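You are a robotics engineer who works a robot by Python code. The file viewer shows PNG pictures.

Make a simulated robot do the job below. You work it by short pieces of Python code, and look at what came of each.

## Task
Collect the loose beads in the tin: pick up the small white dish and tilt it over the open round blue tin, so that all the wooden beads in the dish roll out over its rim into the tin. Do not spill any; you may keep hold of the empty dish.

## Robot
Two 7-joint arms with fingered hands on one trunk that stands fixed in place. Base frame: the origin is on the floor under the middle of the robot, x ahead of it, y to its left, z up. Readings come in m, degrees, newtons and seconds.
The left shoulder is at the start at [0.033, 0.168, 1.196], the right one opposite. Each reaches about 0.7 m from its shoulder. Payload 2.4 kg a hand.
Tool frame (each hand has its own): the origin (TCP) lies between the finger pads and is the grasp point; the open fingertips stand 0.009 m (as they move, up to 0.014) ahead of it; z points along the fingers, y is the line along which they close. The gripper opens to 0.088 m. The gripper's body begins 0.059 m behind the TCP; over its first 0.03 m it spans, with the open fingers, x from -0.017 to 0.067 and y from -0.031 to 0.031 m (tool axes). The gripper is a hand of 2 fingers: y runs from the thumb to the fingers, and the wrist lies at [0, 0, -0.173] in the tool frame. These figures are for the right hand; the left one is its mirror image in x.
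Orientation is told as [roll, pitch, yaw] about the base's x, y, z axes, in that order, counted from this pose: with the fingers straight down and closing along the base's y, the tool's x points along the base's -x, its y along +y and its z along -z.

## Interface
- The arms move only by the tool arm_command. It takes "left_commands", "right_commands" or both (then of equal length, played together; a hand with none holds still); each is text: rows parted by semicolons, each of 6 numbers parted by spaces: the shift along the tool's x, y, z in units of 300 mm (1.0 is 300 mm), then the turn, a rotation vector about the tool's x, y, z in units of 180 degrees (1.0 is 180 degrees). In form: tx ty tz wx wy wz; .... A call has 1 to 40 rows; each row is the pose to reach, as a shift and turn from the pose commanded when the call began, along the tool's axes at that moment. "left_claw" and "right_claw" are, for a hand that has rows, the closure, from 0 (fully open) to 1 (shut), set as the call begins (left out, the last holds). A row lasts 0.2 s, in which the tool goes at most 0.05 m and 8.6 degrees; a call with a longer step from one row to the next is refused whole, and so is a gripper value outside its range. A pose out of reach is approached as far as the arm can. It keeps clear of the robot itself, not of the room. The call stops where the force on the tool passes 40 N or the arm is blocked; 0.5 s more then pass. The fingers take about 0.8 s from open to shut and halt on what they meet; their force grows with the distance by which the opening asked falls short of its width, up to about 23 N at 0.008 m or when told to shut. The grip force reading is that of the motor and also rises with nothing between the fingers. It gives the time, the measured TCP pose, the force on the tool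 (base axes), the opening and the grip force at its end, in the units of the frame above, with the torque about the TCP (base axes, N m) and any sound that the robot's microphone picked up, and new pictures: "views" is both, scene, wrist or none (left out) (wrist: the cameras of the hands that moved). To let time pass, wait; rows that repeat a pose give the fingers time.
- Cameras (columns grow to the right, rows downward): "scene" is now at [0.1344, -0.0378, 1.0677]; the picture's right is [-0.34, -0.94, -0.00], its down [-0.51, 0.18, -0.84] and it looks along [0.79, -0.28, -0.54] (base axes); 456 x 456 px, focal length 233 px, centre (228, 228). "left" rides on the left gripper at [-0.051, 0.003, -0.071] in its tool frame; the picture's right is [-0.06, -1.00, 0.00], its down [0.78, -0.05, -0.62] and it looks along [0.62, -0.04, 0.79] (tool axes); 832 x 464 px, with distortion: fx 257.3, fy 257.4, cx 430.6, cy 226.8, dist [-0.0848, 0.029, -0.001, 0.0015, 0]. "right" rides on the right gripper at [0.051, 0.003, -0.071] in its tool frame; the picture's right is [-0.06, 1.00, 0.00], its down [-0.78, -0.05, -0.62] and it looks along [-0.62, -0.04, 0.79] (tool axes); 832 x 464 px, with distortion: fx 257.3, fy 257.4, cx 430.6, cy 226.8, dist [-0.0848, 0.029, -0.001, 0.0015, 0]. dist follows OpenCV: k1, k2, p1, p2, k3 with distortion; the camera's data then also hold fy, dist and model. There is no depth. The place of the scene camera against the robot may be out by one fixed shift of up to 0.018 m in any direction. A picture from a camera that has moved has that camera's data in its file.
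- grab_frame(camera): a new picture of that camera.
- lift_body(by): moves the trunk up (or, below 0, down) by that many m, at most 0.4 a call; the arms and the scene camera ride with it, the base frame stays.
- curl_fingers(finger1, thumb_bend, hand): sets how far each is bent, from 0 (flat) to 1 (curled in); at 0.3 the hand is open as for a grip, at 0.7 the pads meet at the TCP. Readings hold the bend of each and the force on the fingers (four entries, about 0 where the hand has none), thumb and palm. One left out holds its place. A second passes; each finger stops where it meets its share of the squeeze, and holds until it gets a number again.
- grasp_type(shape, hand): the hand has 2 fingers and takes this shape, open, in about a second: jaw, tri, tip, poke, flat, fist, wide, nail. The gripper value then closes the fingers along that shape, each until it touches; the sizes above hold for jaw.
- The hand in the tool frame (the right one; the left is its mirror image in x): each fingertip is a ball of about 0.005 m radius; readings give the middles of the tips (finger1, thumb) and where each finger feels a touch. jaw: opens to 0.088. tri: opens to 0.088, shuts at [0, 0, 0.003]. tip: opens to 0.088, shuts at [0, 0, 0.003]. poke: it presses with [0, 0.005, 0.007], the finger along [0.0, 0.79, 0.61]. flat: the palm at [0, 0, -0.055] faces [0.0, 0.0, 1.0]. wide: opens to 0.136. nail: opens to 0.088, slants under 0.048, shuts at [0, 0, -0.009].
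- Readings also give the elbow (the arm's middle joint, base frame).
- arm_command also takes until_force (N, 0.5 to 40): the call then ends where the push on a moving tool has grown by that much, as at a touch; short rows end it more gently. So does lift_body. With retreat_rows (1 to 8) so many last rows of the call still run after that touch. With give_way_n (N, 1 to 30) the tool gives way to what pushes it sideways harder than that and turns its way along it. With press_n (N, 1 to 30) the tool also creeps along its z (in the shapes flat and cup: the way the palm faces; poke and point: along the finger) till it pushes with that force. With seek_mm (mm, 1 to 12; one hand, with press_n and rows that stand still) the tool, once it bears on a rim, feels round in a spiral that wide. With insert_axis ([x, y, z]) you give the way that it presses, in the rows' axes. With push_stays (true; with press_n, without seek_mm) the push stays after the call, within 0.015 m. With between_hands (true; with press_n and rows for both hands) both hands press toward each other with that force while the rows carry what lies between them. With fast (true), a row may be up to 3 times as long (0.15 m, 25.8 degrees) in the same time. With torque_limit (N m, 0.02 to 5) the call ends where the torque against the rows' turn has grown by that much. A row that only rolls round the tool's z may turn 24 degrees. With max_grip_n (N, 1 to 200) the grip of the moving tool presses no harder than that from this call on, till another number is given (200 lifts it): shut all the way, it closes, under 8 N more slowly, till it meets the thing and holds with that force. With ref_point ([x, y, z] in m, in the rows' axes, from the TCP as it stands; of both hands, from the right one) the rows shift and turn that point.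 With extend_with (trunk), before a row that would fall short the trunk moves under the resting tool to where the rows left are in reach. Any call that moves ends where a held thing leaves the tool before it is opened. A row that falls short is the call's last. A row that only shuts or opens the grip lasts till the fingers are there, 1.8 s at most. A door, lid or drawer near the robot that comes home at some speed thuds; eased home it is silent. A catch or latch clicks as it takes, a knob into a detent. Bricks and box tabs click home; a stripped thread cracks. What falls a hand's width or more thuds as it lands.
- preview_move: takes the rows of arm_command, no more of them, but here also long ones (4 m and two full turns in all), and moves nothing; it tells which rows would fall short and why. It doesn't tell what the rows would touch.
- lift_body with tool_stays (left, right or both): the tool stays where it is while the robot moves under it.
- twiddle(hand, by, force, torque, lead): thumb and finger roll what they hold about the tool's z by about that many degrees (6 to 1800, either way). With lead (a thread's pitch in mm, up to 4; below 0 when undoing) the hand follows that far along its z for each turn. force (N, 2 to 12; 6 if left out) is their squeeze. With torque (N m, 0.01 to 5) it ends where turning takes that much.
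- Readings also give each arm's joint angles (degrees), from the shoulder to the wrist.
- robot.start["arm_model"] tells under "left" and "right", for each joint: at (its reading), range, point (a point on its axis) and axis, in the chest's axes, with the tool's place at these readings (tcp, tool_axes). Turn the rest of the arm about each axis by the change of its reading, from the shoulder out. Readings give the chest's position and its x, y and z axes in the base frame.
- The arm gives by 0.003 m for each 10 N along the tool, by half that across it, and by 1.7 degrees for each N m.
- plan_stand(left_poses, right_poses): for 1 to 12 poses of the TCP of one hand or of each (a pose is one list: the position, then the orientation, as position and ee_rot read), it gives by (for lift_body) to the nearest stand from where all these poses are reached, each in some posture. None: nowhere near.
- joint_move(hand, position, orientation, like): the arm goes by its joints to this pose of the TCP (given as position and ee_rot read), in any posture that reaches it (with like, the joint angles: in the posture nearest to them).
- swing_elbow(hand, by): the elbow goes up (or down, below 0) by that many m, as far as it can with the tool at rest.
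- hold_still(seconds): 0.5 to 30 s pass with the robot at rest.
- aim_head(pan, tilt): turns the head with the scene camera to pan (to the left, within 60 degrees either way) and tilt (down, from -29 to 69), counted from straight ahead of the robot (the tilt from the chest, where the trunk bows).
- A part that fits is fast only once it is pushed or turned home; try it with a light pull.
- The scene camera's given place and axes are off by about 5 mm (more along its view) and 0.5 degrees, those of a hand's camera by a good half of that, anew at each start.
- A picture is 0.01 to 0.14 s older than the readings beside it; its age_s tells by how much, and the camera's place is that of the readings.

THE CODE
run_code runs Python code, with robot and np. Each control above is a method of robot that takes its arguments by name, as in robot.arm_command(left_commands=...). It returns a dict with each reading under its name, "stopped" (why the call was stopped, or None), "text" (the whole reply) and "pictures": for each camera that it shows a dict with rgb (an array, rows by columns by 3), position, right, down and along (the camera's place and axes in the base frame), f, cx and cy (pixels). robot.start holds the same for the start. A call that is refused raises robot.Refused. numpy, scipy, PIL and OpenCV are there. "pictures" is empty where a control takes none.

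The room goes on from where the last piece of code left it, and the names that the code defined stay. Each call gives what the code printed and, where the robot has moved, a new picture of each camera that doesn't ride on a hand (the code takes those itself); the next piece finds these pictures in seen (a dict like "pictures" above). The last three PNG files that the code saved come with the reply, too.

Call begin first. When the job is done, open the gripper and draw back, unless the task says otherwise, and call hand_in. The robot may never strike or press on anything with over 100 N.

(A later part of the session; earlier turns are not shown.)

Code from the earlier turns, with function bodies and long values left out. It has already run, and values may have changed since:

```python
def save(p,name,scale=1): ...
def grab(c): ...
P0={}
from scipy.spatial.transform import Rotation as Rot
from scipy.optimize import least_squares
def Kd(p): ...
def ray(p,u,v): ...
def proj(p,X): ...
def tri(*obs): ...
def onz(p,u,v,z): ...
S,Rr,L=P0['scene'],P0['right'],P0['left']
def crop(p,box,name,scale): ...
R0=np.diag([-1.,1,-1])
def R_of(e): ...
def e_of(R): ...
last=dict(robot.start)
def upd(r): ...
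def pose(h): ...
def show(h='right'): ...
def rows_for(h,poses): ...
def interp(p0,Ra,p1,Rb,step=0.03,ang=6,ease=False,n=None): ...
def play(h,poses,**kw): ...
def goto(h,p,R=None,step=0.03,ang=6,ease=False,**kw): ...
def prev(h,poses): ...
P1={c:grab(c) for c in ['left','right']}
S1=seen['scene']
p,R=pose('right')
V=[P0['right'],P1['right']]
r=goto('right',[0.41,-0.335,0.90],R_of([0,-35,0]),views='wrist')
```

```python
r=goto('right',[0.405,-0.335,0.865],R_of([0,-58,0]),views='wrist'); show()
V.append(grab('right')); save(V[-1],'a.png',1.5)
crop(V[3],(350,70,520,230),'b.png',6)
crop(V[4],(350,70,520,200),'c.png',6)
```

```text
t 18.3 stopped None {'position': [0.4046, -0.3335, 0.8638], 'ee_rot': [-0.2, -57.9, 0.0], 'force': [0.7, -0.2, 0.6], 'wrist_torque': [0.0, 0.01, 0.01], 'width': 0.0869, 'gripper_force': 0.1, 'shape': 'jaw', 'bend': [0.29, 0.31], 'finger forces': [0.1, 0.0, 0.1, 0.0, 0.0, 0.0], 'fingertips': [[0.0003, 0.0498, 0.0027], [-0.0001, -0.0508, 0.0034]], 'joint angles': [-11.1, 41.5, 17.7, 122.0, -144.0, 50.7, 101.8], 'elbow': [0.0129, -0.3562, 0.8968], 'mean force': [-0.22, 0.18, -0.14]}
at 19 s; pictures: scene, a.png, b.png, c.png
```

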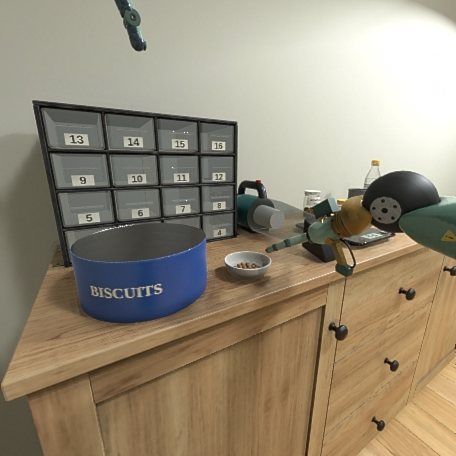

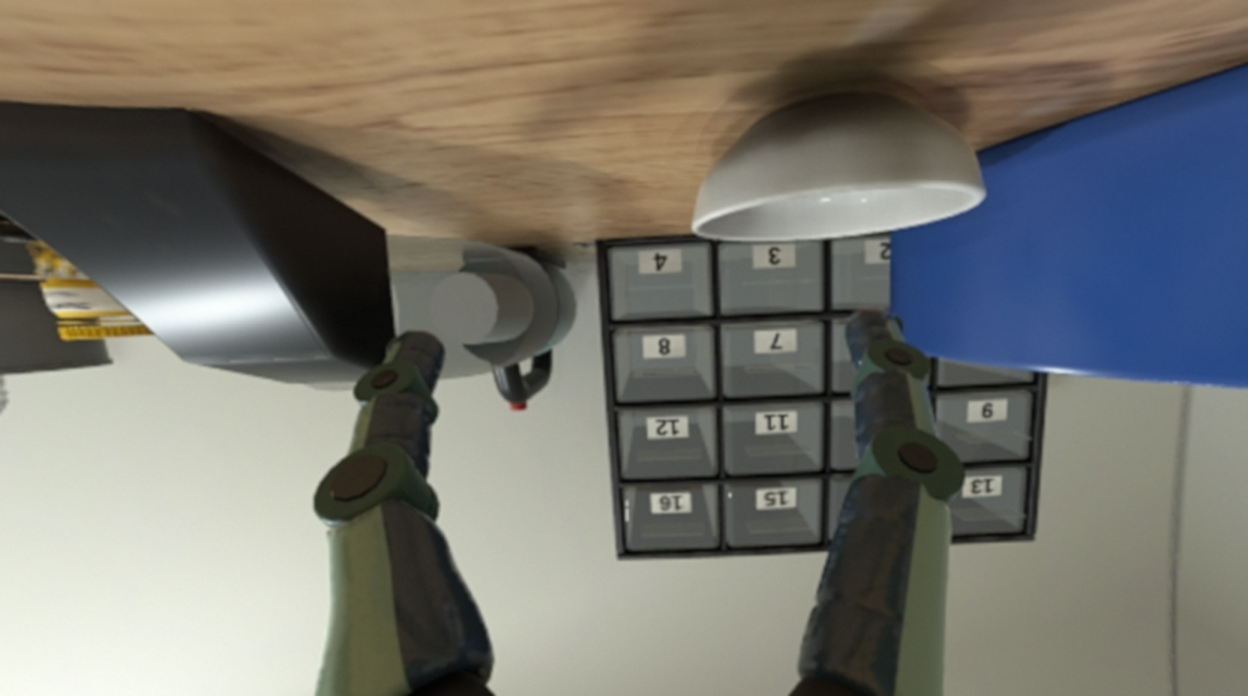

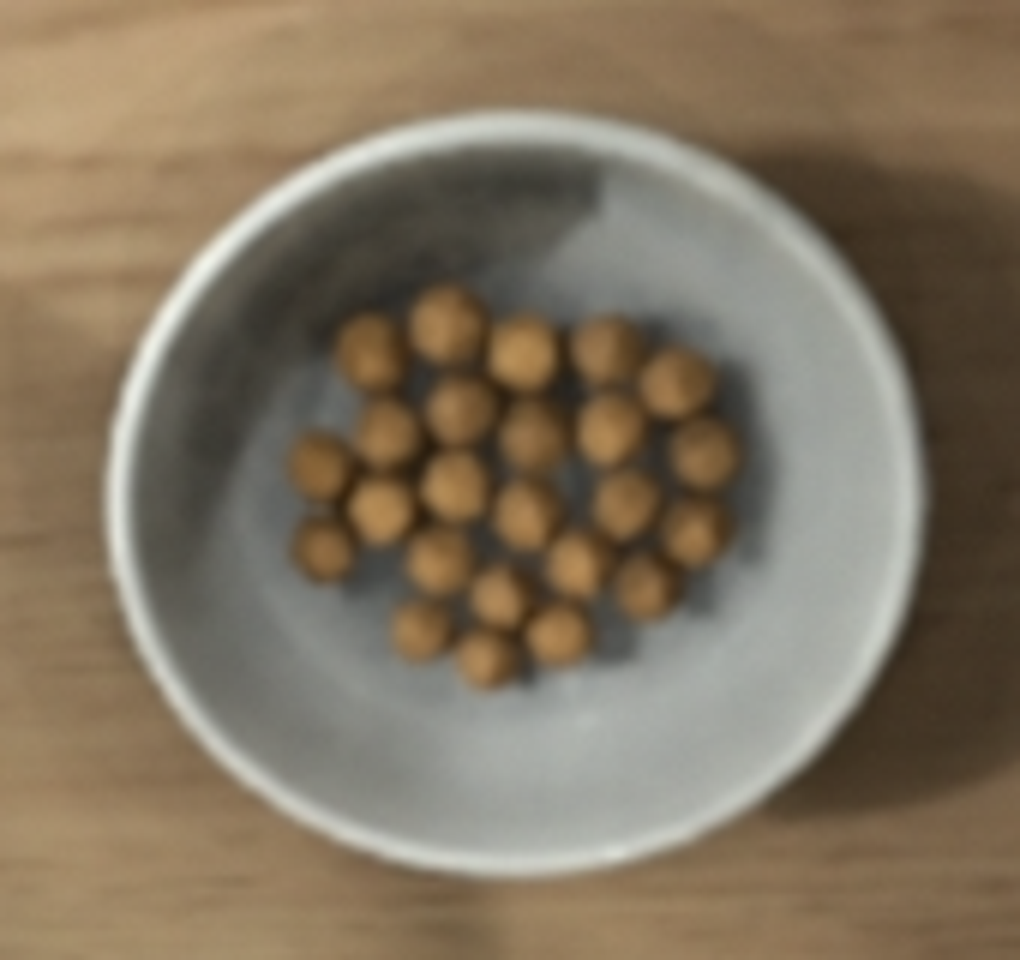

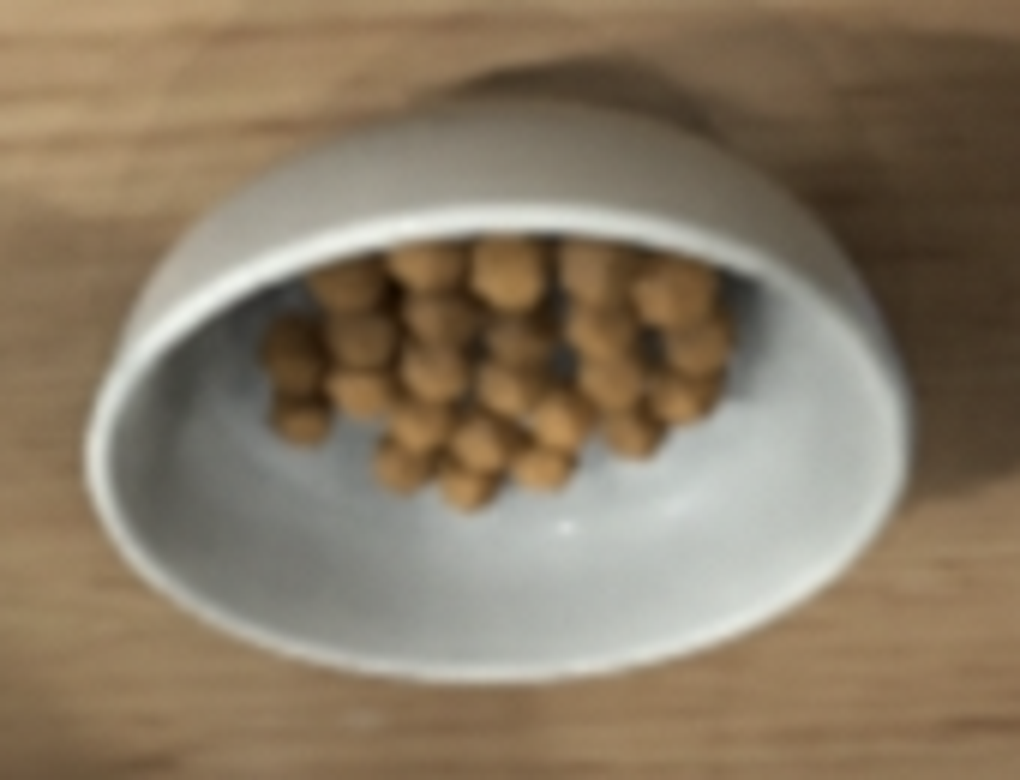

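```python
print(r['text'])
S2=grab('scene')
print({k:v for k,v in S1.items() if k!='rgb'});print({k:v for k,v in S2.items() if k!='rgb'})
crop(S1,(50,180,370,350),'a.png',4)
crop(S2,(50,180,370,350),'b.png',4)
```

```text
time: 18.3
left_position: [0.3559, -0.0441, 1.0922]
left_ee_rot: [0.1, 0.2, 0.0]
left_force: [-0.3, 0.5, -0.5]
left_wrist_torque: [-0.01, -0.02, -0.01]
left_width: 0.0878
left_gripper_force: 0.0
left_shape: jaw
left_bend: [0.3, 0.3]
left_finger forces: [0.0, 0.0, 0.0, 0.0, 0.0, 0.0]
left_fingertips: [[-0.0005, 0.0487, 0.0024], [-0.001, -0.0506, 0.003]]
left_joint angles: [108.7, 8.4, -68.9, 88.7, -76.7, 112.7, -4.6]
left_elbow: [0.3058, 0.1823, 1.1647]
right_position: [0.4046, -0.3335, 0.8638]
right_ee_rot: [-0.2, -57.9, 0.0]
right_force: [0.7, -0.2, 0.6]
right_wrist_torque: [0.0, 0.01, 0.01]
right_width: 0.0869
right_gripper_force: 0.1
right_shape: jaw
right_bend: [0.29, 0.31]
right_finger forces: [0.1, 0.0, 0.1, 0.0, 0.0, 0.0]
right_fingertips: [[0.0003, 0.0498, 0.0027], [-0.0001, -0.0508, 0.0034]]
right_joint angles: [-11.1, 41.5, 17.7, 122.0, -144.0, 50.7, 101.8]
right_elbow: [0.0129, -0.3562, 0.8968]
right joints allow a turn about the tool's z of: [140.0, -320.0]
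trunk travel left (down, up): [-0.325, 0.525]
chest position: [0.0289, -0.0004, 1.096]
chest axes: [[0.9947, 0.0002, -0.1029], [0.0, 1.0, 0.0013], [0.1029, -0.0013, 0.9947]]
head pan, tilt: [-30.0, 15.0]
{'position': array([ 0.1345, -0.0588,  1.0025]), 'right': array([-0.5006, -0.8657,  0.0003]), 'down': array([-0.2275,  0.1312, -0.9649]), 'along': array([ 0.8353, -0.4831, -0.2626]), 'f': 232.9, 'cx': 228.0, 'cy': 228.0, 'age_s': 0.031}
{'position': array([ 0.134 , -0.0585,  1.0004]), 'right': array([-0.5007, -0.8656,  0.0003]), 'down': array([-0.2268,  0.1309, -0.9651]), 'along': array([ 0.8354, -0.4833, -0.2619]), 'f': 232.9, 'cx': 228.0, 'cy': 228.0, 'age_s': 0.051}
at 19 s; pictures: a.png, b.png
```

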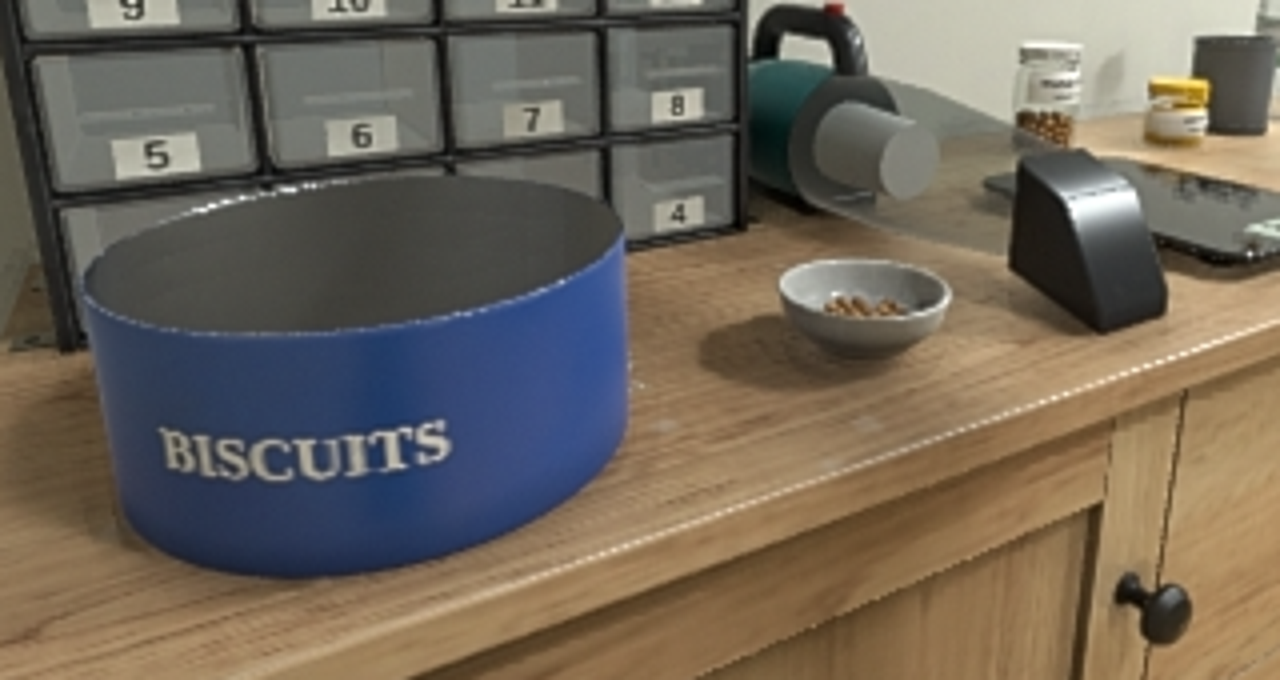

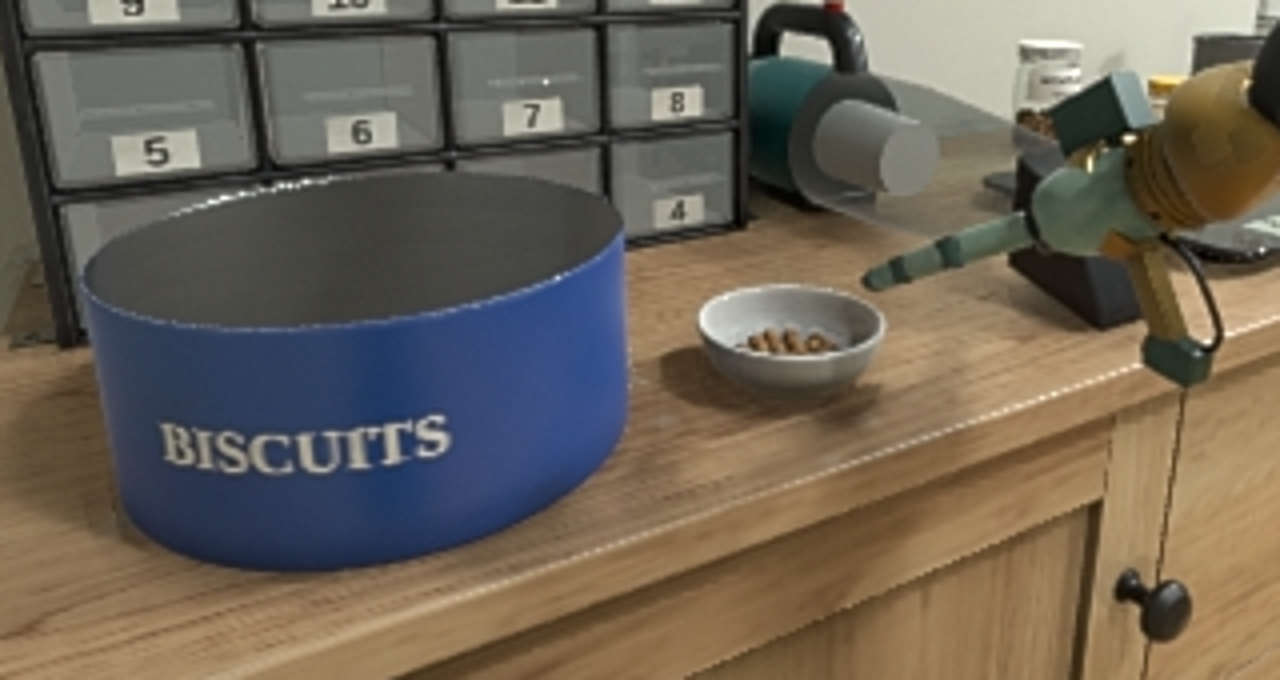

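```python
p,R=pose('right')
tg=interp(p,R,p+np.array([0,0,0.13]),R,step=0.015)
print(prev('right',tg))
r=play('right',tg[:3]); show()
r=goto('right',p+np.array([0,0,0.13]),R,step=0.015); show()
V.append(grab('right')); save(V[-1],'a.png',1.5)
```

```text
every row is in reach
right fingertips at the last pose, as now bent (base frame): [[0.408, -0.285, 0.994], [0.408, -0.385, 0.993]]
t 19.8 stopped None {'position': [0.4063, -0.3329, 0.9097], 'ee_rot': [0.0, -57.8, 0.0], 'force': [0.1, 0.1, 0.1], 'wrist_torque': [-0.03, 0.02, -0.07], 'width': 0.0869, 'gripper_force': 0.1, 'shape': 'jaw', 'bend': [0.29, 0.31], 'finger forces': [0.0, 0.0, 0.0, 0.0, 0.0, 0.1], 'fingertips': [[0.0003, 0.0498, 0.0027], [-0.0001, -0.0508, 0.0034]], 'joint angles': [-8.7, 45.7, 21.2, 126.9, -140.4, 58.5, 105.6], 'elbow': [0.025, -0.369, 0.9146], 'mean force': [-0.22, 0.18, -0.14]}
t 21.3 stopped None {'position': [0.4031, -0.3346, 0.9932], 'ee_rot': [0.1, -57.8, 0.0], 'force': [-0.4, -0.1, 0.8], 'wrist_torque': [-0.02, 0.01, -0.02], 'width': 0.0869, 'gripper_force': 0.1, 'shape': 'jaw', 'bend': [0.29, 0.31], 'finger forces': [0.0, 0.0, 0.1, 0.0, 0.0, 0.0], 'fingertips': [[0.0003, 0.0498, 0.0027], [-0.0001, -0.0508, 0.0034]], 'joint angles': [-0.9, 54.8, 27.4, 131.3, -130.1, 71.4, 111.0], 'elbow': [0.0525, -0.3945, 0.948], 'mean force': [-0.22, 0.18, -0.14]}
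at 21 s; pictures: scene, a.png
```

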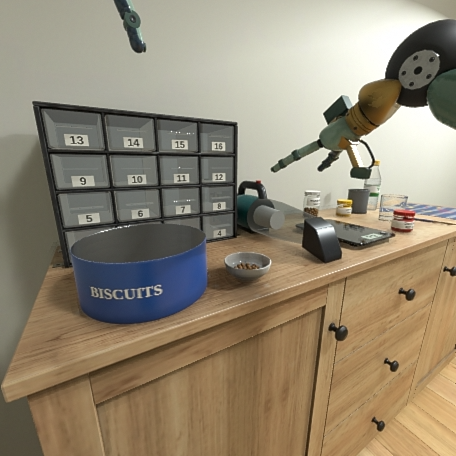

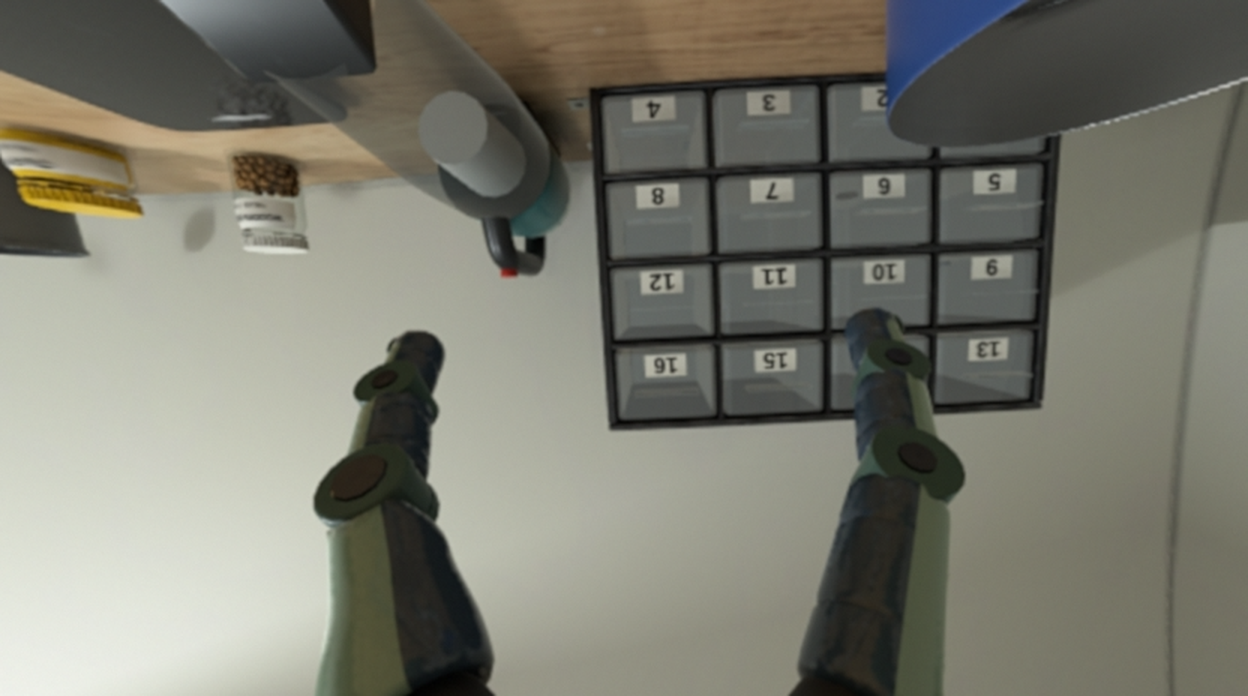

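```python
def brief(h='right'): print(round(last['time'],1),last[h+'_position'],last[h+'_ee_rot'],'q',last[h+'_joint angles'],'el',last[h+'_elbow'],'F',last[h+'_force'],'w',last[h+'_width'],last['stopped'])
for pos,e in [([0.45,-0.32,0.99],[0,-45,0]),([0.46,-0.30,0.98],[0,-25,0]),([0.44,-0.29,0.97],[0,0,0])]:
    goto('right',pos,R_of(e),step=0.015,ang=3); brief()
V.append(grab('right')); save(V[-1],'a.png',1.5)
```

```text
22.7 [0.4511, -0.3206, 0.9891] [0.2, -45.3, -0.3] q [30.6, 64.6, -5.5, 117.4, -124.7, 78.6, 117.8] el [0.1189, -0.4117, 0.9984] F [0.6, -0.7, -0.1] w 0.0869 None
24.5 [0.4606, -0.3, 0.9796] [-0.1, -25.0, -0.1] q [54.8, 54.1, -22.5, 103.8, -120.9, 102.5, 115.0] el [0.1884, -0.3793, 1.0034] F [0.1, -0.3, 0.5] w 0.0869 None
26.7 [0.4387, -0.2915, 0.9709] [0.0, 0.1, 0.0] q [74.2, 52.7, -46.0, 88.5, -105.1, 115.4, 117.4] el [0.2196, -0.3734, 1.0475] F [0.4, 0.2, -0.5] w 0.0869 None
at 27 s; pictures: scene, a.png
```

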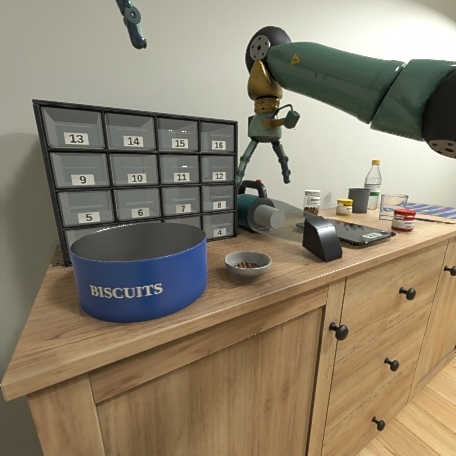

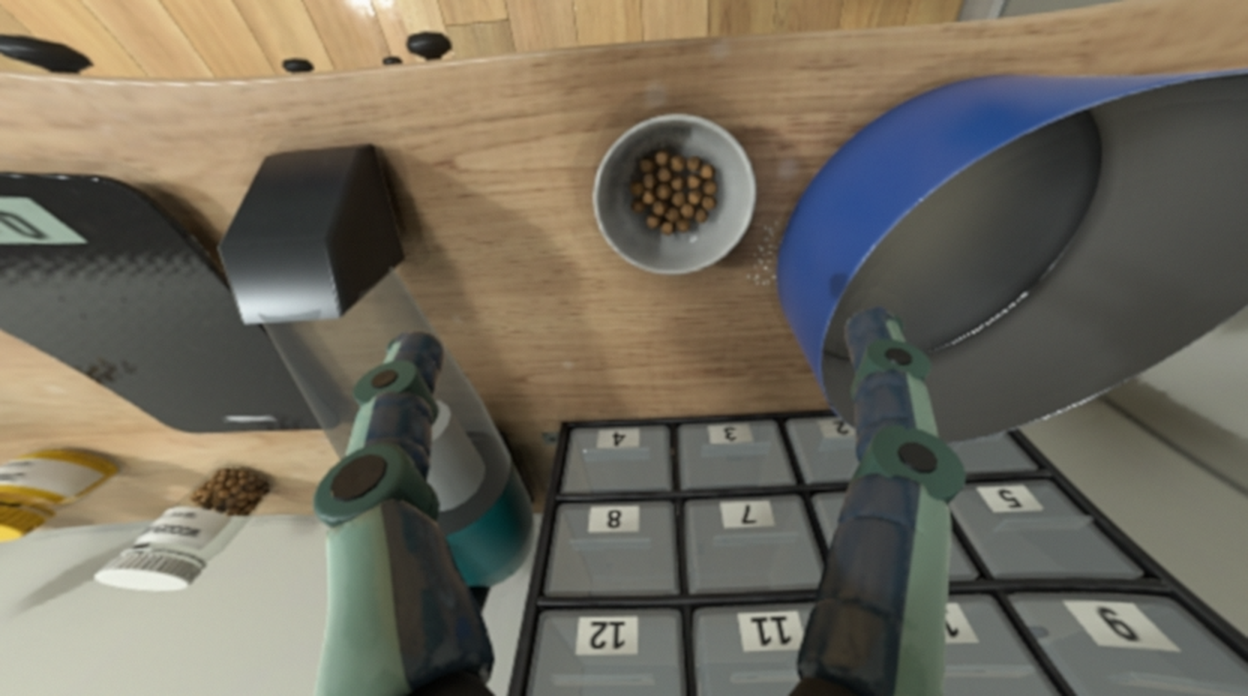

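```python
crop(V[7],(385,65,515,195),'a.png',8)
def fit_circle(obs,x0,fix={}):
    # obs: list of (pic, pts); horizontal circle cx,cy,z,r
    th=np.linspace(0,2*np.pi,1441)
    def res(x):
        x=x.copy()
        for k,v in fix.items(): x[k]=v
        C=np.c_[x[0]+x[3]*np.cos(th),x[1]+x[3]*np.sin(th),np.full_like(th,x[2])]
        out=[]
        for p,pts in obs:
            for u,v in pts:
                o,r=ray(p,u,v); X=o+r*(x[2]-o[2])/r[2]
                nrm=(X[:2]-x[:2]); d=np.linalg.norm(nrm)
                Y=np.r_[x[:2]+nrm/d*x[3],x[2]]
                out.append(np.sign(d-x[3])*np.linalg.norm(np.cross(Y-o,r)))
        return np.array(out)*1000
    s=least_squares(res,np.array(x0,float),x_scale=0.01)
    x=s.x
    for k,v in fix.items(): x[k]=v
    return x,np.round(s.fun,1)
def cp(pts,box,sc): return [(box[0]+u/sc-0.5,box[1]+v/sc-0.5) for u,v in pts]
o3=cp([(107,495),(520,110),(926,490),(520,878),(215,232),(830,243),(215,758),(820,762)],(350,70),6)
o4=cp([(85,460),(912,440),(490,684),(200,620),(800,603)],(350,70),6)
o2=cp([(579,270),(732,270),(655,201),(655,336)],(0,0),1.5)
dish0,res=fit_circle([(V[3],o3),(V[4],o4),(V[2],o2)],[0.47,-0.33,0.84,0.042]);print(dish0,res)
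o7=cp([(593,198),(756,192),(675,113),(672,274)],(0,0),1.5)
print(fit_circle([(V[7],o7)],dish0,fix={2:dish0[2]}))
t0=cp([(786,285),(830,207),(905,177),(950,190),(974,235),(955,285),(810,331)],(0,0),1.5)
t1=cp([(819,345),(850,279),(920,232),(990,219),(1040,233),(1060,270),(1030,335),(975,380)],(0,0),1.5)
t7=cp([(824,350),(860,265),(950,178),(1100,104),(1230,73),(1090,400),(980,436),(1200,338)],(0,0),1.5)
t3=cp([(983,440),(1020,360),(1120,265),(1230,198),(1090,495),(1200,487)],(0,0),1.5)
tin,res=fit_circle([(V[0],t0),(V[1],t1),(V[7],t7),(V[3],t3)],[0.5,-0.12,0.9,0.1]);print(tin,res)
# table height from the vacuum nose's foot and drawer unit's foot
print(tri((V[3],385/1.5,108/1.5),(V[4],307/1.5,82/1.5),(V[5],186/1.5,109/1.5),(V[2],452/1.5,176/1.5),(V[7],374/1.5,145/1.5)))
print(tri((V[3],604/1.5,452/1.5),(V[4],606/1.5,319/1.5),(V[5],597/1.5,241/1.5),(V[2],613/1.5,443/1.5),(V[7],562/1.5,422/1.5)))
print('bead',tri((V[3],350+486/6-.5,70+658/6-.5),(V[4],350+468/6-.5,70+485/6-.5)))
crop(V[5],(440,40,680,180),'b.png',5)
```

```text
[ 0.4791 -0.3346  0.8327  0.0445] [ 0.8 -0.1 -0.5 -0.3  0.8 -0.3  0.5  0.6 -0.   1.1 -0.3 -0.6  0.6 -0.4
 -0.4 -1.  -0.7]
(array([ 0.459 , -0.2768,  0.8327,  0.0442]), array([ 0.2,  0.2, -0.2, -0.2]))
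[ 0.5052 -0.1121  0.8942  0.0958] [ 1.6  2.3  1.1 -1.7 -0.6 -0.5 -0.7  0.6  2.4  0.8 -1.2 -0.8  0.3  0.6
  1.7 -1.9 -1.3 -1.5 -1.   0.7  2.5  1.1  2.5 -0.  -0.2  0.1  0.  -1.4
 -2.4]
(array([ 0.4209, -0.4525,  0.7997]), [np.float64(0.0005112249496940469), np.float64(0.0010968008457839548), np.float64(0.002959772379609132), np.float64(0.003260300550638561), np.float64(0.00072064030272896)])
(array([ 0.6709, -0.3842,  0.8033]), [np.float64(0.000376398717128218), np.float64(0.0015519574703331332), np.float64(0.00028049594563071047), np.float64(0.0011486821340294534), np.float64(0.0019127708581910033)])
bead (array([ 0.5012, -0.3392,  0.8149]), [np.float64(0.0007409755719597455), np.float64(0.0007409755719598501)])
at 27 s; pictures: a.png, b.png
```

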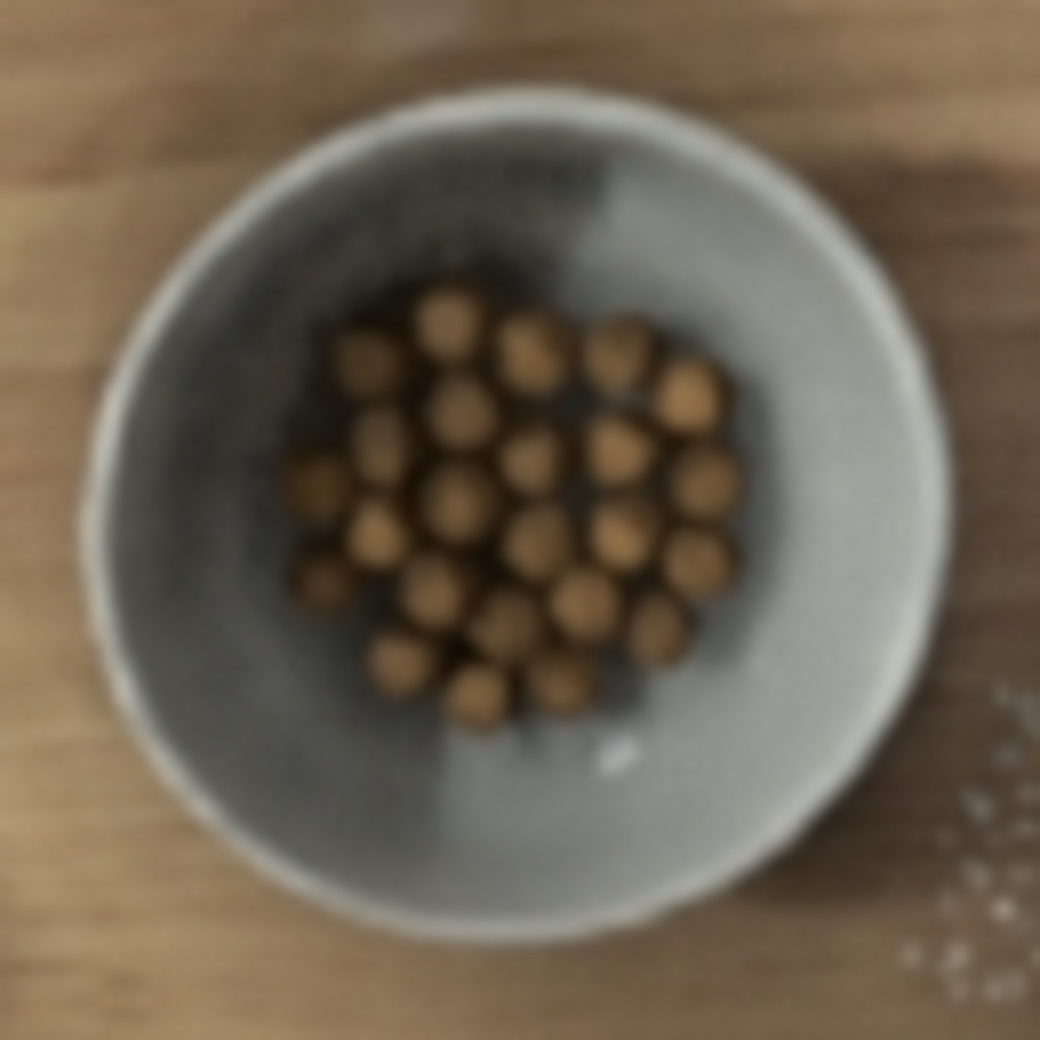

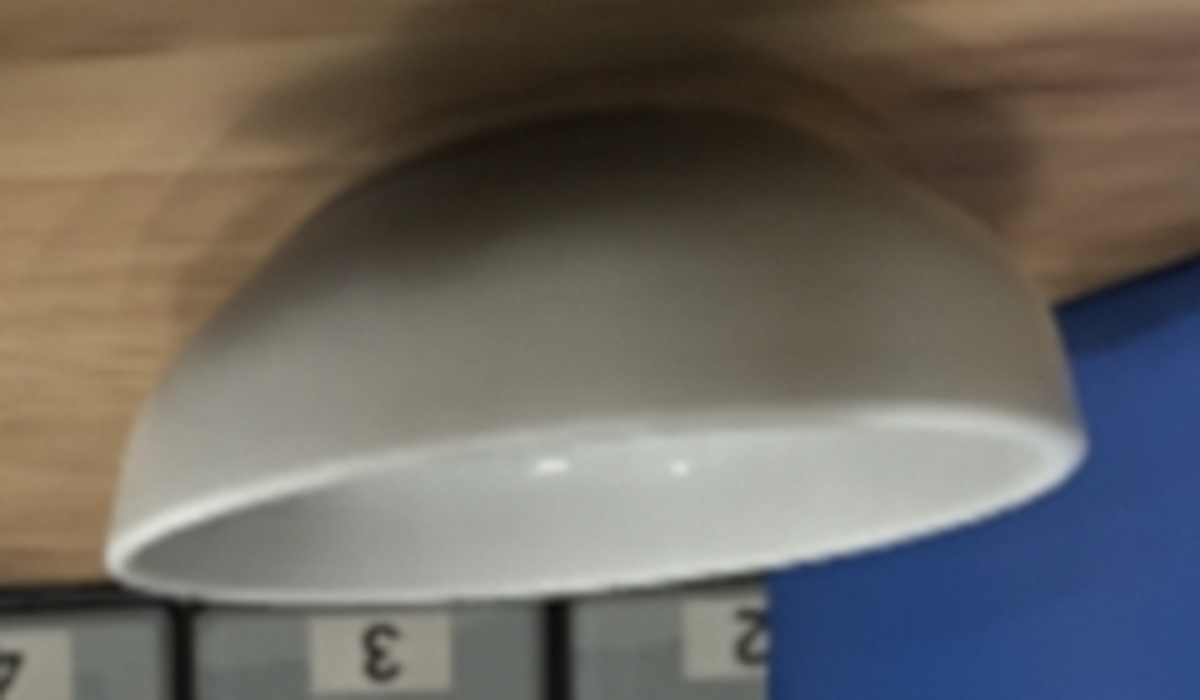

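```python
rim5=cp([(105,560),(1088,447),(350,604),(600,590),(850,553),(1020,503)],(440,40),5)
x,res=fit_circle([(V[7],o7),(V[5],rim5)],[0.459,-0.277,0.833,0.044]);print(x,res)
x5,res=fit_circle([(V[5],rim5)],x,fix={3:0.0443});print(x5,res)
sil=cp([(108,540),(120,480),(143,410),(185,350),(250,275),(330,200),(420,148),(520,117),(650,102),(780,113),(870,158),(960,212),(1020,262),(1055,312),(1075,380),(1086,430)],(440,40),5)
for z in np.arange(0.834,0.798,-0.003):
    ds=[np.linalg.norm(onz(V[5],u,v,z)[:2]-x5[:2]) for u,v in sil]
    # min distance of rays
    print(round(z,3),round(min(ds[:8]),4),round(min(ds[8:]),4))
```

```text
[ 0.4573 -0.2751  0.8344  0.0444] [ 1.3 -2.2 -2.   0.4 -0.4  1.9 -2.   0.   1.4  1. ]
[ 0.4545 -0.2745  0.8345  0.0443] [ 0.3 -0.3 -1.1  0.2  1.2 -0.3]
0.834 0.0458 0.0445
0.831 0.044 0.0444
0.828 0.0439 0.043
0.825 0.0424 0.0428
0.822 0.042 0.0416
0.819 0.0398 0.0396
0.816 0.0372 0.0373
0.813 0.0351 0.0353
0.81 0.0317 0.0318
0.807 0.0288 0.0293
0.804 0.0251 0.0256
0.801 0.0197 0.0197
at 27 s; pictures: none, as the robot has not moved
```

```python
print('wall', [onz(L,u/1.5,v/1.5,0.0) for u,v in [(487,30),(510,200),(535,380)]])
print('wall', onz(S,213/2.5,925/2.5,0),onz(S,185/2.5,1130/2.5,0))
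AM=robot.start['arm_model']
def fk(h,q):
    m=AM[h]; T=np.eye(4); axs=[];pts=[]
    C=np.eye(4); C[:3,:3]=np.array(last['chest axes']).T; C[:3,3]=last['chest position']
    T=C.copy()
    for i in range(7):
        a=np.array(m['axis'][i]);a/=np.linalg.norm(a);p=np.array(m['point'][i])
        axs.append(T[:3,:3]@a);pts.append(T[:3,:3]@p+T[:3,3])
        Rj=Rot.from_rotvec(a*np.radians(q[i]-m['at'][i])).as_matrix()
        J=np.eye(4);J[:3,:3]=Rj;J[:3,3]=p-Rj@p;T=T@J
    p=T[:3,:3]@np.array(m['tcp'])+T[:3,3];R=T[:3,:3]@np.array(m['tool_axes']).T
    return p,R,np.array(axs),np.array(pts)
def follow(h,q,poses):
    q=np.array(q,float);rng=np.array(AM[h]['range']);out=[]
    for P,Rt in poses:
        for it in range(30):
            p,R,ax,pt=fk(h,q)
            e=np.r_[P-p,0.2*Rot.from_matrix(Rt@R.T).as_rotvec()]
            J=np.r_[np.cross(ax,p-pt).T,0.2*ax.T]
            for k in range(3):
                dq=np.degrees(J.T@np.linalg.solve(J@J.T+1e-5*np.eye(6),e))
                bad=((q+dq>rng[:,1])&(dq>0))|((q+dq<rng[:,0])&(dq<0))
                if not bad.any():break
                J[:,bad]=0
            q=np.clip(q+dq,rng[:,0],rng[:,1])
        p,R,ax,pt=fk(h,q); out.append((q.copy(),np.linalg.norm(P-p),pt[3],pt[5]))
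    return out
print(fk('right',last['right_joint angles'])[0],last['right_position'])
def Rz(a): return Rot.from_euler('z',a,degrees=True).as_matrix()
def Rx(a): return Rot.from_euler('x',a,degrees=True).as_matrix()
LEAN=17
# dish frame: origin rim centre, +y toward the grip, z up
Rg=Rx(-LEAN)@R0
pg=np.array([0,0.0412,-0.0075])-Rg[:,2]*0.003
print(Rg,pg)
def tool_for(c,phi,tilt):
    D=Rz(phi-90)@Rx(tilt)
    return np.array(c)+D@pg,D@Rg
dc=np.array([0.458,-0.276,0.8335]); tc=np.array([0.505,-0.112])
keys=[(dc+[0,0,0.07],180,0),(dc,180,0),(dc+[0,0,0.115],180,0),((0.47,-0.22,0.95),135,0),((*tc,0.95),90,5),((*tc,0.92),90,30),((*tc,0.90),90,60),((*tc,0.905),90,90),((*tc,0.915),90,110)]
cur=pose('right');q=last['right_joint angles']
for k in keys:
    P=tool_for(*k); ps=interp(*cur,*P,step=0.01,ang=3); o=follow('right',q,ps); q=o[-1][0];cur=P
    print(np.round(P[0],3),np.round(e_of(P[1])),np.round(q),round(o[-1][1],4),np.round(o[-1][2],2),np.round(o[-1][3],2))
```

```text
wall [array([0.4251, 0.3831, 0.    ]), array([-0.0289,  0.3831,  0.    ]), array([-0.8514,  0.3932,  0.    ])]
wall [0.837  0.3737 0.    ] [0.5539 0.3692 0.    ]
[ 0.4346 -0.2892  0.9734] [0.4387, -0.2915, 0.9709]
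[[-1.      0.      0.    ]
 [ 0.      0.9563 -0.2924]
 [ 0.     -0.2924 -0.9563]] [ 0.      0.0421 -0.0046]
[ 0.416 -0.276  0.899] [-17.   0.  90.] [  60.   68.  -53.  111. -111.   84.   38.] 0.0 [ 0.15 -0.41  1.04] [ 0.37 -0.28  1.06]
[ 0.416 -0.276  0.829] [-17.   0.  90.] [  52.   66.  -57.  107. -119.   74.   39.] 0.0 [ 0.15 -0.4   1.01] [ 0.37 -0.28  0.99]
[ 0.416 -0.276  0.944] [-17.   0.  90.] [  66.   67.  -50.  112. -107.   92.   38.] 0.0 [ 0.16 -0.41  1.05] [ 0.37 -0.28  1.11]
[ 0.44  -0.19   0.945] [-17.   0.  45.] [  73.   42.  -56.  105. -121.  114.   93.] 0.0 [ 0.25 -0.33  1.02] [ 0.4  -0.15  1.11]
[ 0.505 -0.07   0.949] [-12.   0.   0.] [  86.    9.  -64.   59. -120.  114.  132.] 0.0 [ 0.31 -0.19  1.06] [ 0.51 -0.03  1.12]
[ 0.505 -0.073  0.937] [13.  0.  0.] [  77.   19.  -51.   67. -110.  103.  130.] 0.0 [ 0.3  -0.23  1.03] [ 0.51 -0.11  1.11]
[ 0.505 -0.087  0.934] [43.  0.  0.] [ 65.  25. -35.  68. -94.  93. 119.] 0.0 [ 0.27 -0.27  0.99] [ 0.51 -0.21  1.06]
[ 0.505 -0.107  0.947] [73.  0.  0.] [ 57.  24. -20.  58. -75.  92. 105.] 0.0 [ 0.26 -0.27  0.96] [ 0.51 -0.27  1.  ]
[ 0.505 -0.122  0.956] [93.  0.  0.] [ 55.  21. -12.  47. -64.  96.  96.] 0.0 [ 0.26 -0.26  0.95] [ 0.51 -0.29  0.95]
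at 27 s; pictures: none, as the robot has not moved
```

```python
for tgt,e in [([0.45,0.13,1.20],[0,-45,0]),([0.47,0.10,1.20],[0,-30,0]),([0.50,0.12,1.18],[0,-40,0])]:
    ps=interp(*pose('left'),np.array(tgt),R_of(e),step=0.02,ang=4)
    o=follow('left',last['left_joint angles'],ps)
    print(tgt,[ (np.round(x[0]).tolist(),round(x[1],3),np.round(x[2],2).tolist()) for x in o[len(o)//2::len(o)//2-1]], max(x[2][1] for x in o))
    print(prev('left',ps))
```

```text
[0.45, 0.13, 1.2] [([115.0, 27.0, -67.0, 100.0, -93.0, 111.0, -19.0], np.float64(0.0), [0.28, 0.27, 1.19]), ([116.0, 40.0, -65.0, 104.0, -106.0, 102.0, -32.0], np.float64(0.0), [0.25, 0.32, 1.18])] 0.3235198288715094
every row is in reach
left fingertips at the last pose, as now bent (base frame): [[0.45, 0.18, 1.198], [0.45, 0.081, 1.198]]
[0.47, 0.1, 1.2] [([115.0, 20.0, -68.0, 87.0, -88.0, 113.0, -22.0], np.float64(0.0), [0.29, 0.24, 1.19]), ([118.0, 26.0, -68.0, 83.0, -97.0, 109.0, -35.0], np.float64(0.0), [0.28, 0.26, 1.2])] 0.27041968542357714
every row is in reach
left fingertips at the last pose, as now bent (base frame): [[0.469, 0.15, 1.198], [0.469, 0.051, 1.198]]
[0.5, 0.12, 1.18] [([114.0, 24.0, -69.0, 91.0, -95.0, 109.0, -25.0], np.float64(0.0), [0.29, 0.26, 1.18]), ([115.0, 34.0, -69.0, 89.0, -108.0, 98.0, -39.0], np.float64(0.0), [0.27, 0.3, 1.18])] 0.29638887611206394
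every row is in reach
left fingertips at the last pose, as now bent (base frame): [[0.5, 0.17, 1.178], [0.5, 0.071, 1.178]]
at 27 s; pictures: scene
```

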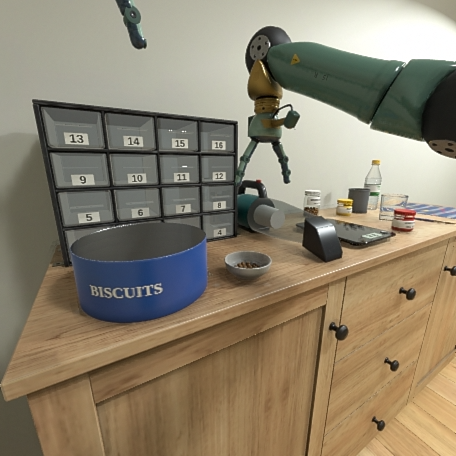

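```python
ps=interp(*pose('left'),np.array([0.47,0.07,1.21]),R_of([0,-25,0]),n=15)
for i in range(3):
    play('left',ps[5*i:5*i+5]); brief('left')
    if last['left_elbow'][1]>0.27: break
L1=grab('left'); save(L1,'a.png',1.5); brief()
```

```text
28.6 [0.3917, -0.0052, 1.132] [-0.3, -8.3, 0.2] q [125.8, 16.9, -84.7, 86.2, -69.7, 102.2, -17.5] el [0.2743, 0.2182, 1.2252] F [-0.2, -0.3, 0.9] w 0.0878 None
30.1 [0.4323, 0.0321, 1.1705] [0.1, -16.5, 0.0] q [128.9, 19.6, -84.9, 79.2, -76.5, 103.1, -28.1] el [0.2661, 0.2342, 1.2386] F [0.7, 0.2, -0.2] w 0.0878 None
31.5 [0.4703, 0.0707, 1.21] [0.3, -25.0, 0.0] q [131.6, 21.9, -85.3, 71.8, -83.3, 101.3, -39.0] el [0.2556, 0.2428, 1.2489] F [-0.5, 0.8, -0.1] w 0.0878 None
31.5 [0.4388, -0.2913, 0.9708] [0.0, 0.1, 0.0] q [75.1, 53.2, -47.4, 88.4, -104.4, 114.7, 117.5] el [0.2182, -0.3725, 1.0463] F [-0.3, -0.1, 0.9] w 0.0869 None
at 31 s; pictures: scene, a.png
```

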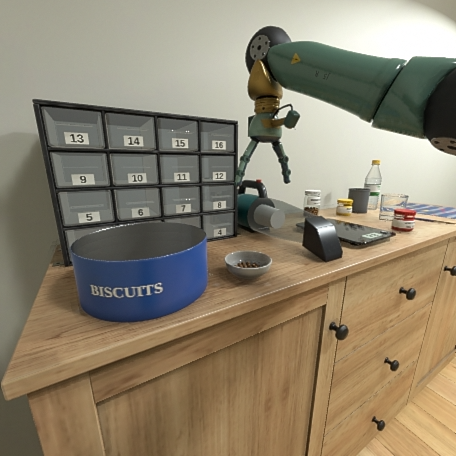

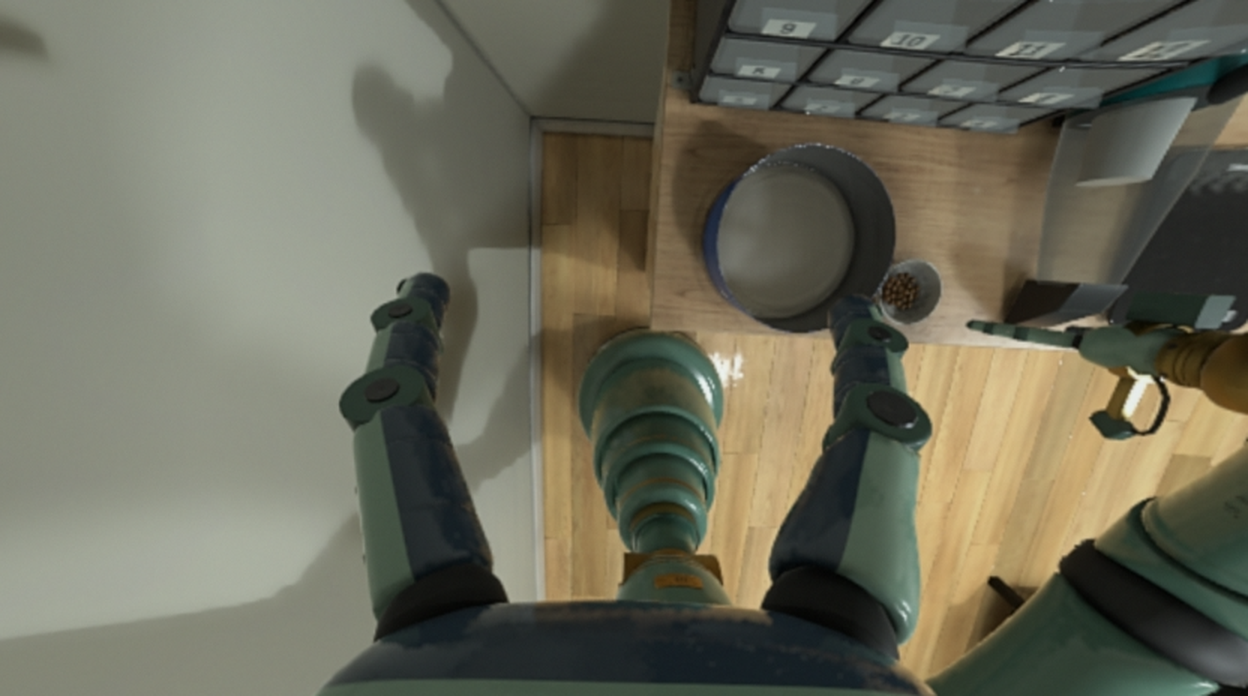

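```python
keys=[(dc+[0,0,0.125],180,0),((0.47,-0.22,0.96),135,0),((*tc,0.96),95,8),((*tc,0.95),95,30),((*tc,0.94),95,60),((*tc,0.94),95,90),((*tc,0.945),95,110)]
for i,k in enumerate(keys):
    P=tool_for(*k)
    kw={'right_claw':0.7} if i==0 else {}
    goto('right',*P,step=0.012,ang=3.5,**kw); brief()
    if last['stopped']: break
    if i==2: save(grab('scene'),'a.png',2)
save(grab('left'),'b.png',1.5)
```

```text
37.2 [0.4167, -0.274, 0.9526] [-17.0, 0.2, 89.9] q [77.7, 69.5, -62.1, 112.5, -103.2, 89.6, 40.2] el [0.1598, -0.4114, 1.0693] F [-0.1, 0.0, 0.7] w 0.0263 None
40.4 [0.4396, -0.1911, 0.9577] [-17.0, 0.0, 45.3] q [85.9, 46.8, -70.9, 106.5, -110.6, 106.4, 98.5] el [0.2464, -0.3478, 1.0655] F [0.1, -0.1, -1.1] w 0.0263 None
43.9 [0.5018, -0.069, 0.9599] [-9.1, -0.1, 5.0] q [97.2, 15.4, -83.9, 64.8, -98.4, 102.6, 133.3] el [0.3137, -0.2137, 1.1048] F [-0.2, 0.5, -0.3] w 0.0263 None
46.3 [0.5005, -0.074, 0.9682] [13.2, 0.1, 4.6] q [92.1, 24.8, -73.4, 68.4, -88.5, 94.4, 129.1] el [0.3009, -0.2556, 1.0862] F [-0.3, 1.0, 0.6] w 0.0264 None
48.6 [0.5034, -0.0885, 0.9748] [43.1, -0.4, 4.8] q [81.1, 33.0, -59.7, 66.3, -71.7, 85.8, 116.0] el [0.2792, -0.2946, 1.05] F [-0.5, 0.1, 0.0] w 0.0264 None
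51.1 [0.5051, -0.1072, 0.9806] [72.9, 0.2, 5.5] q [70.2, 32.6, -46.8, 54.7, -52.0, 87.3, 100.2] el [0.2665, -0.2921, 1.0132] F [0.4, 0.8, -0.8] w 0.0264 None
52.7 [0.5073, -0.1215, 0.9853] [93.1, 0.2, 4.7] q [64.9, 28.8, -38.9, 44.0, -39.8, 92.6, 92.0] el [0.2655, -0.2825, 0.9891] F [0.7, 0.3, 0.1] w 0.0264 None
at 53 s; pictures: scene, a.png, b.png
```

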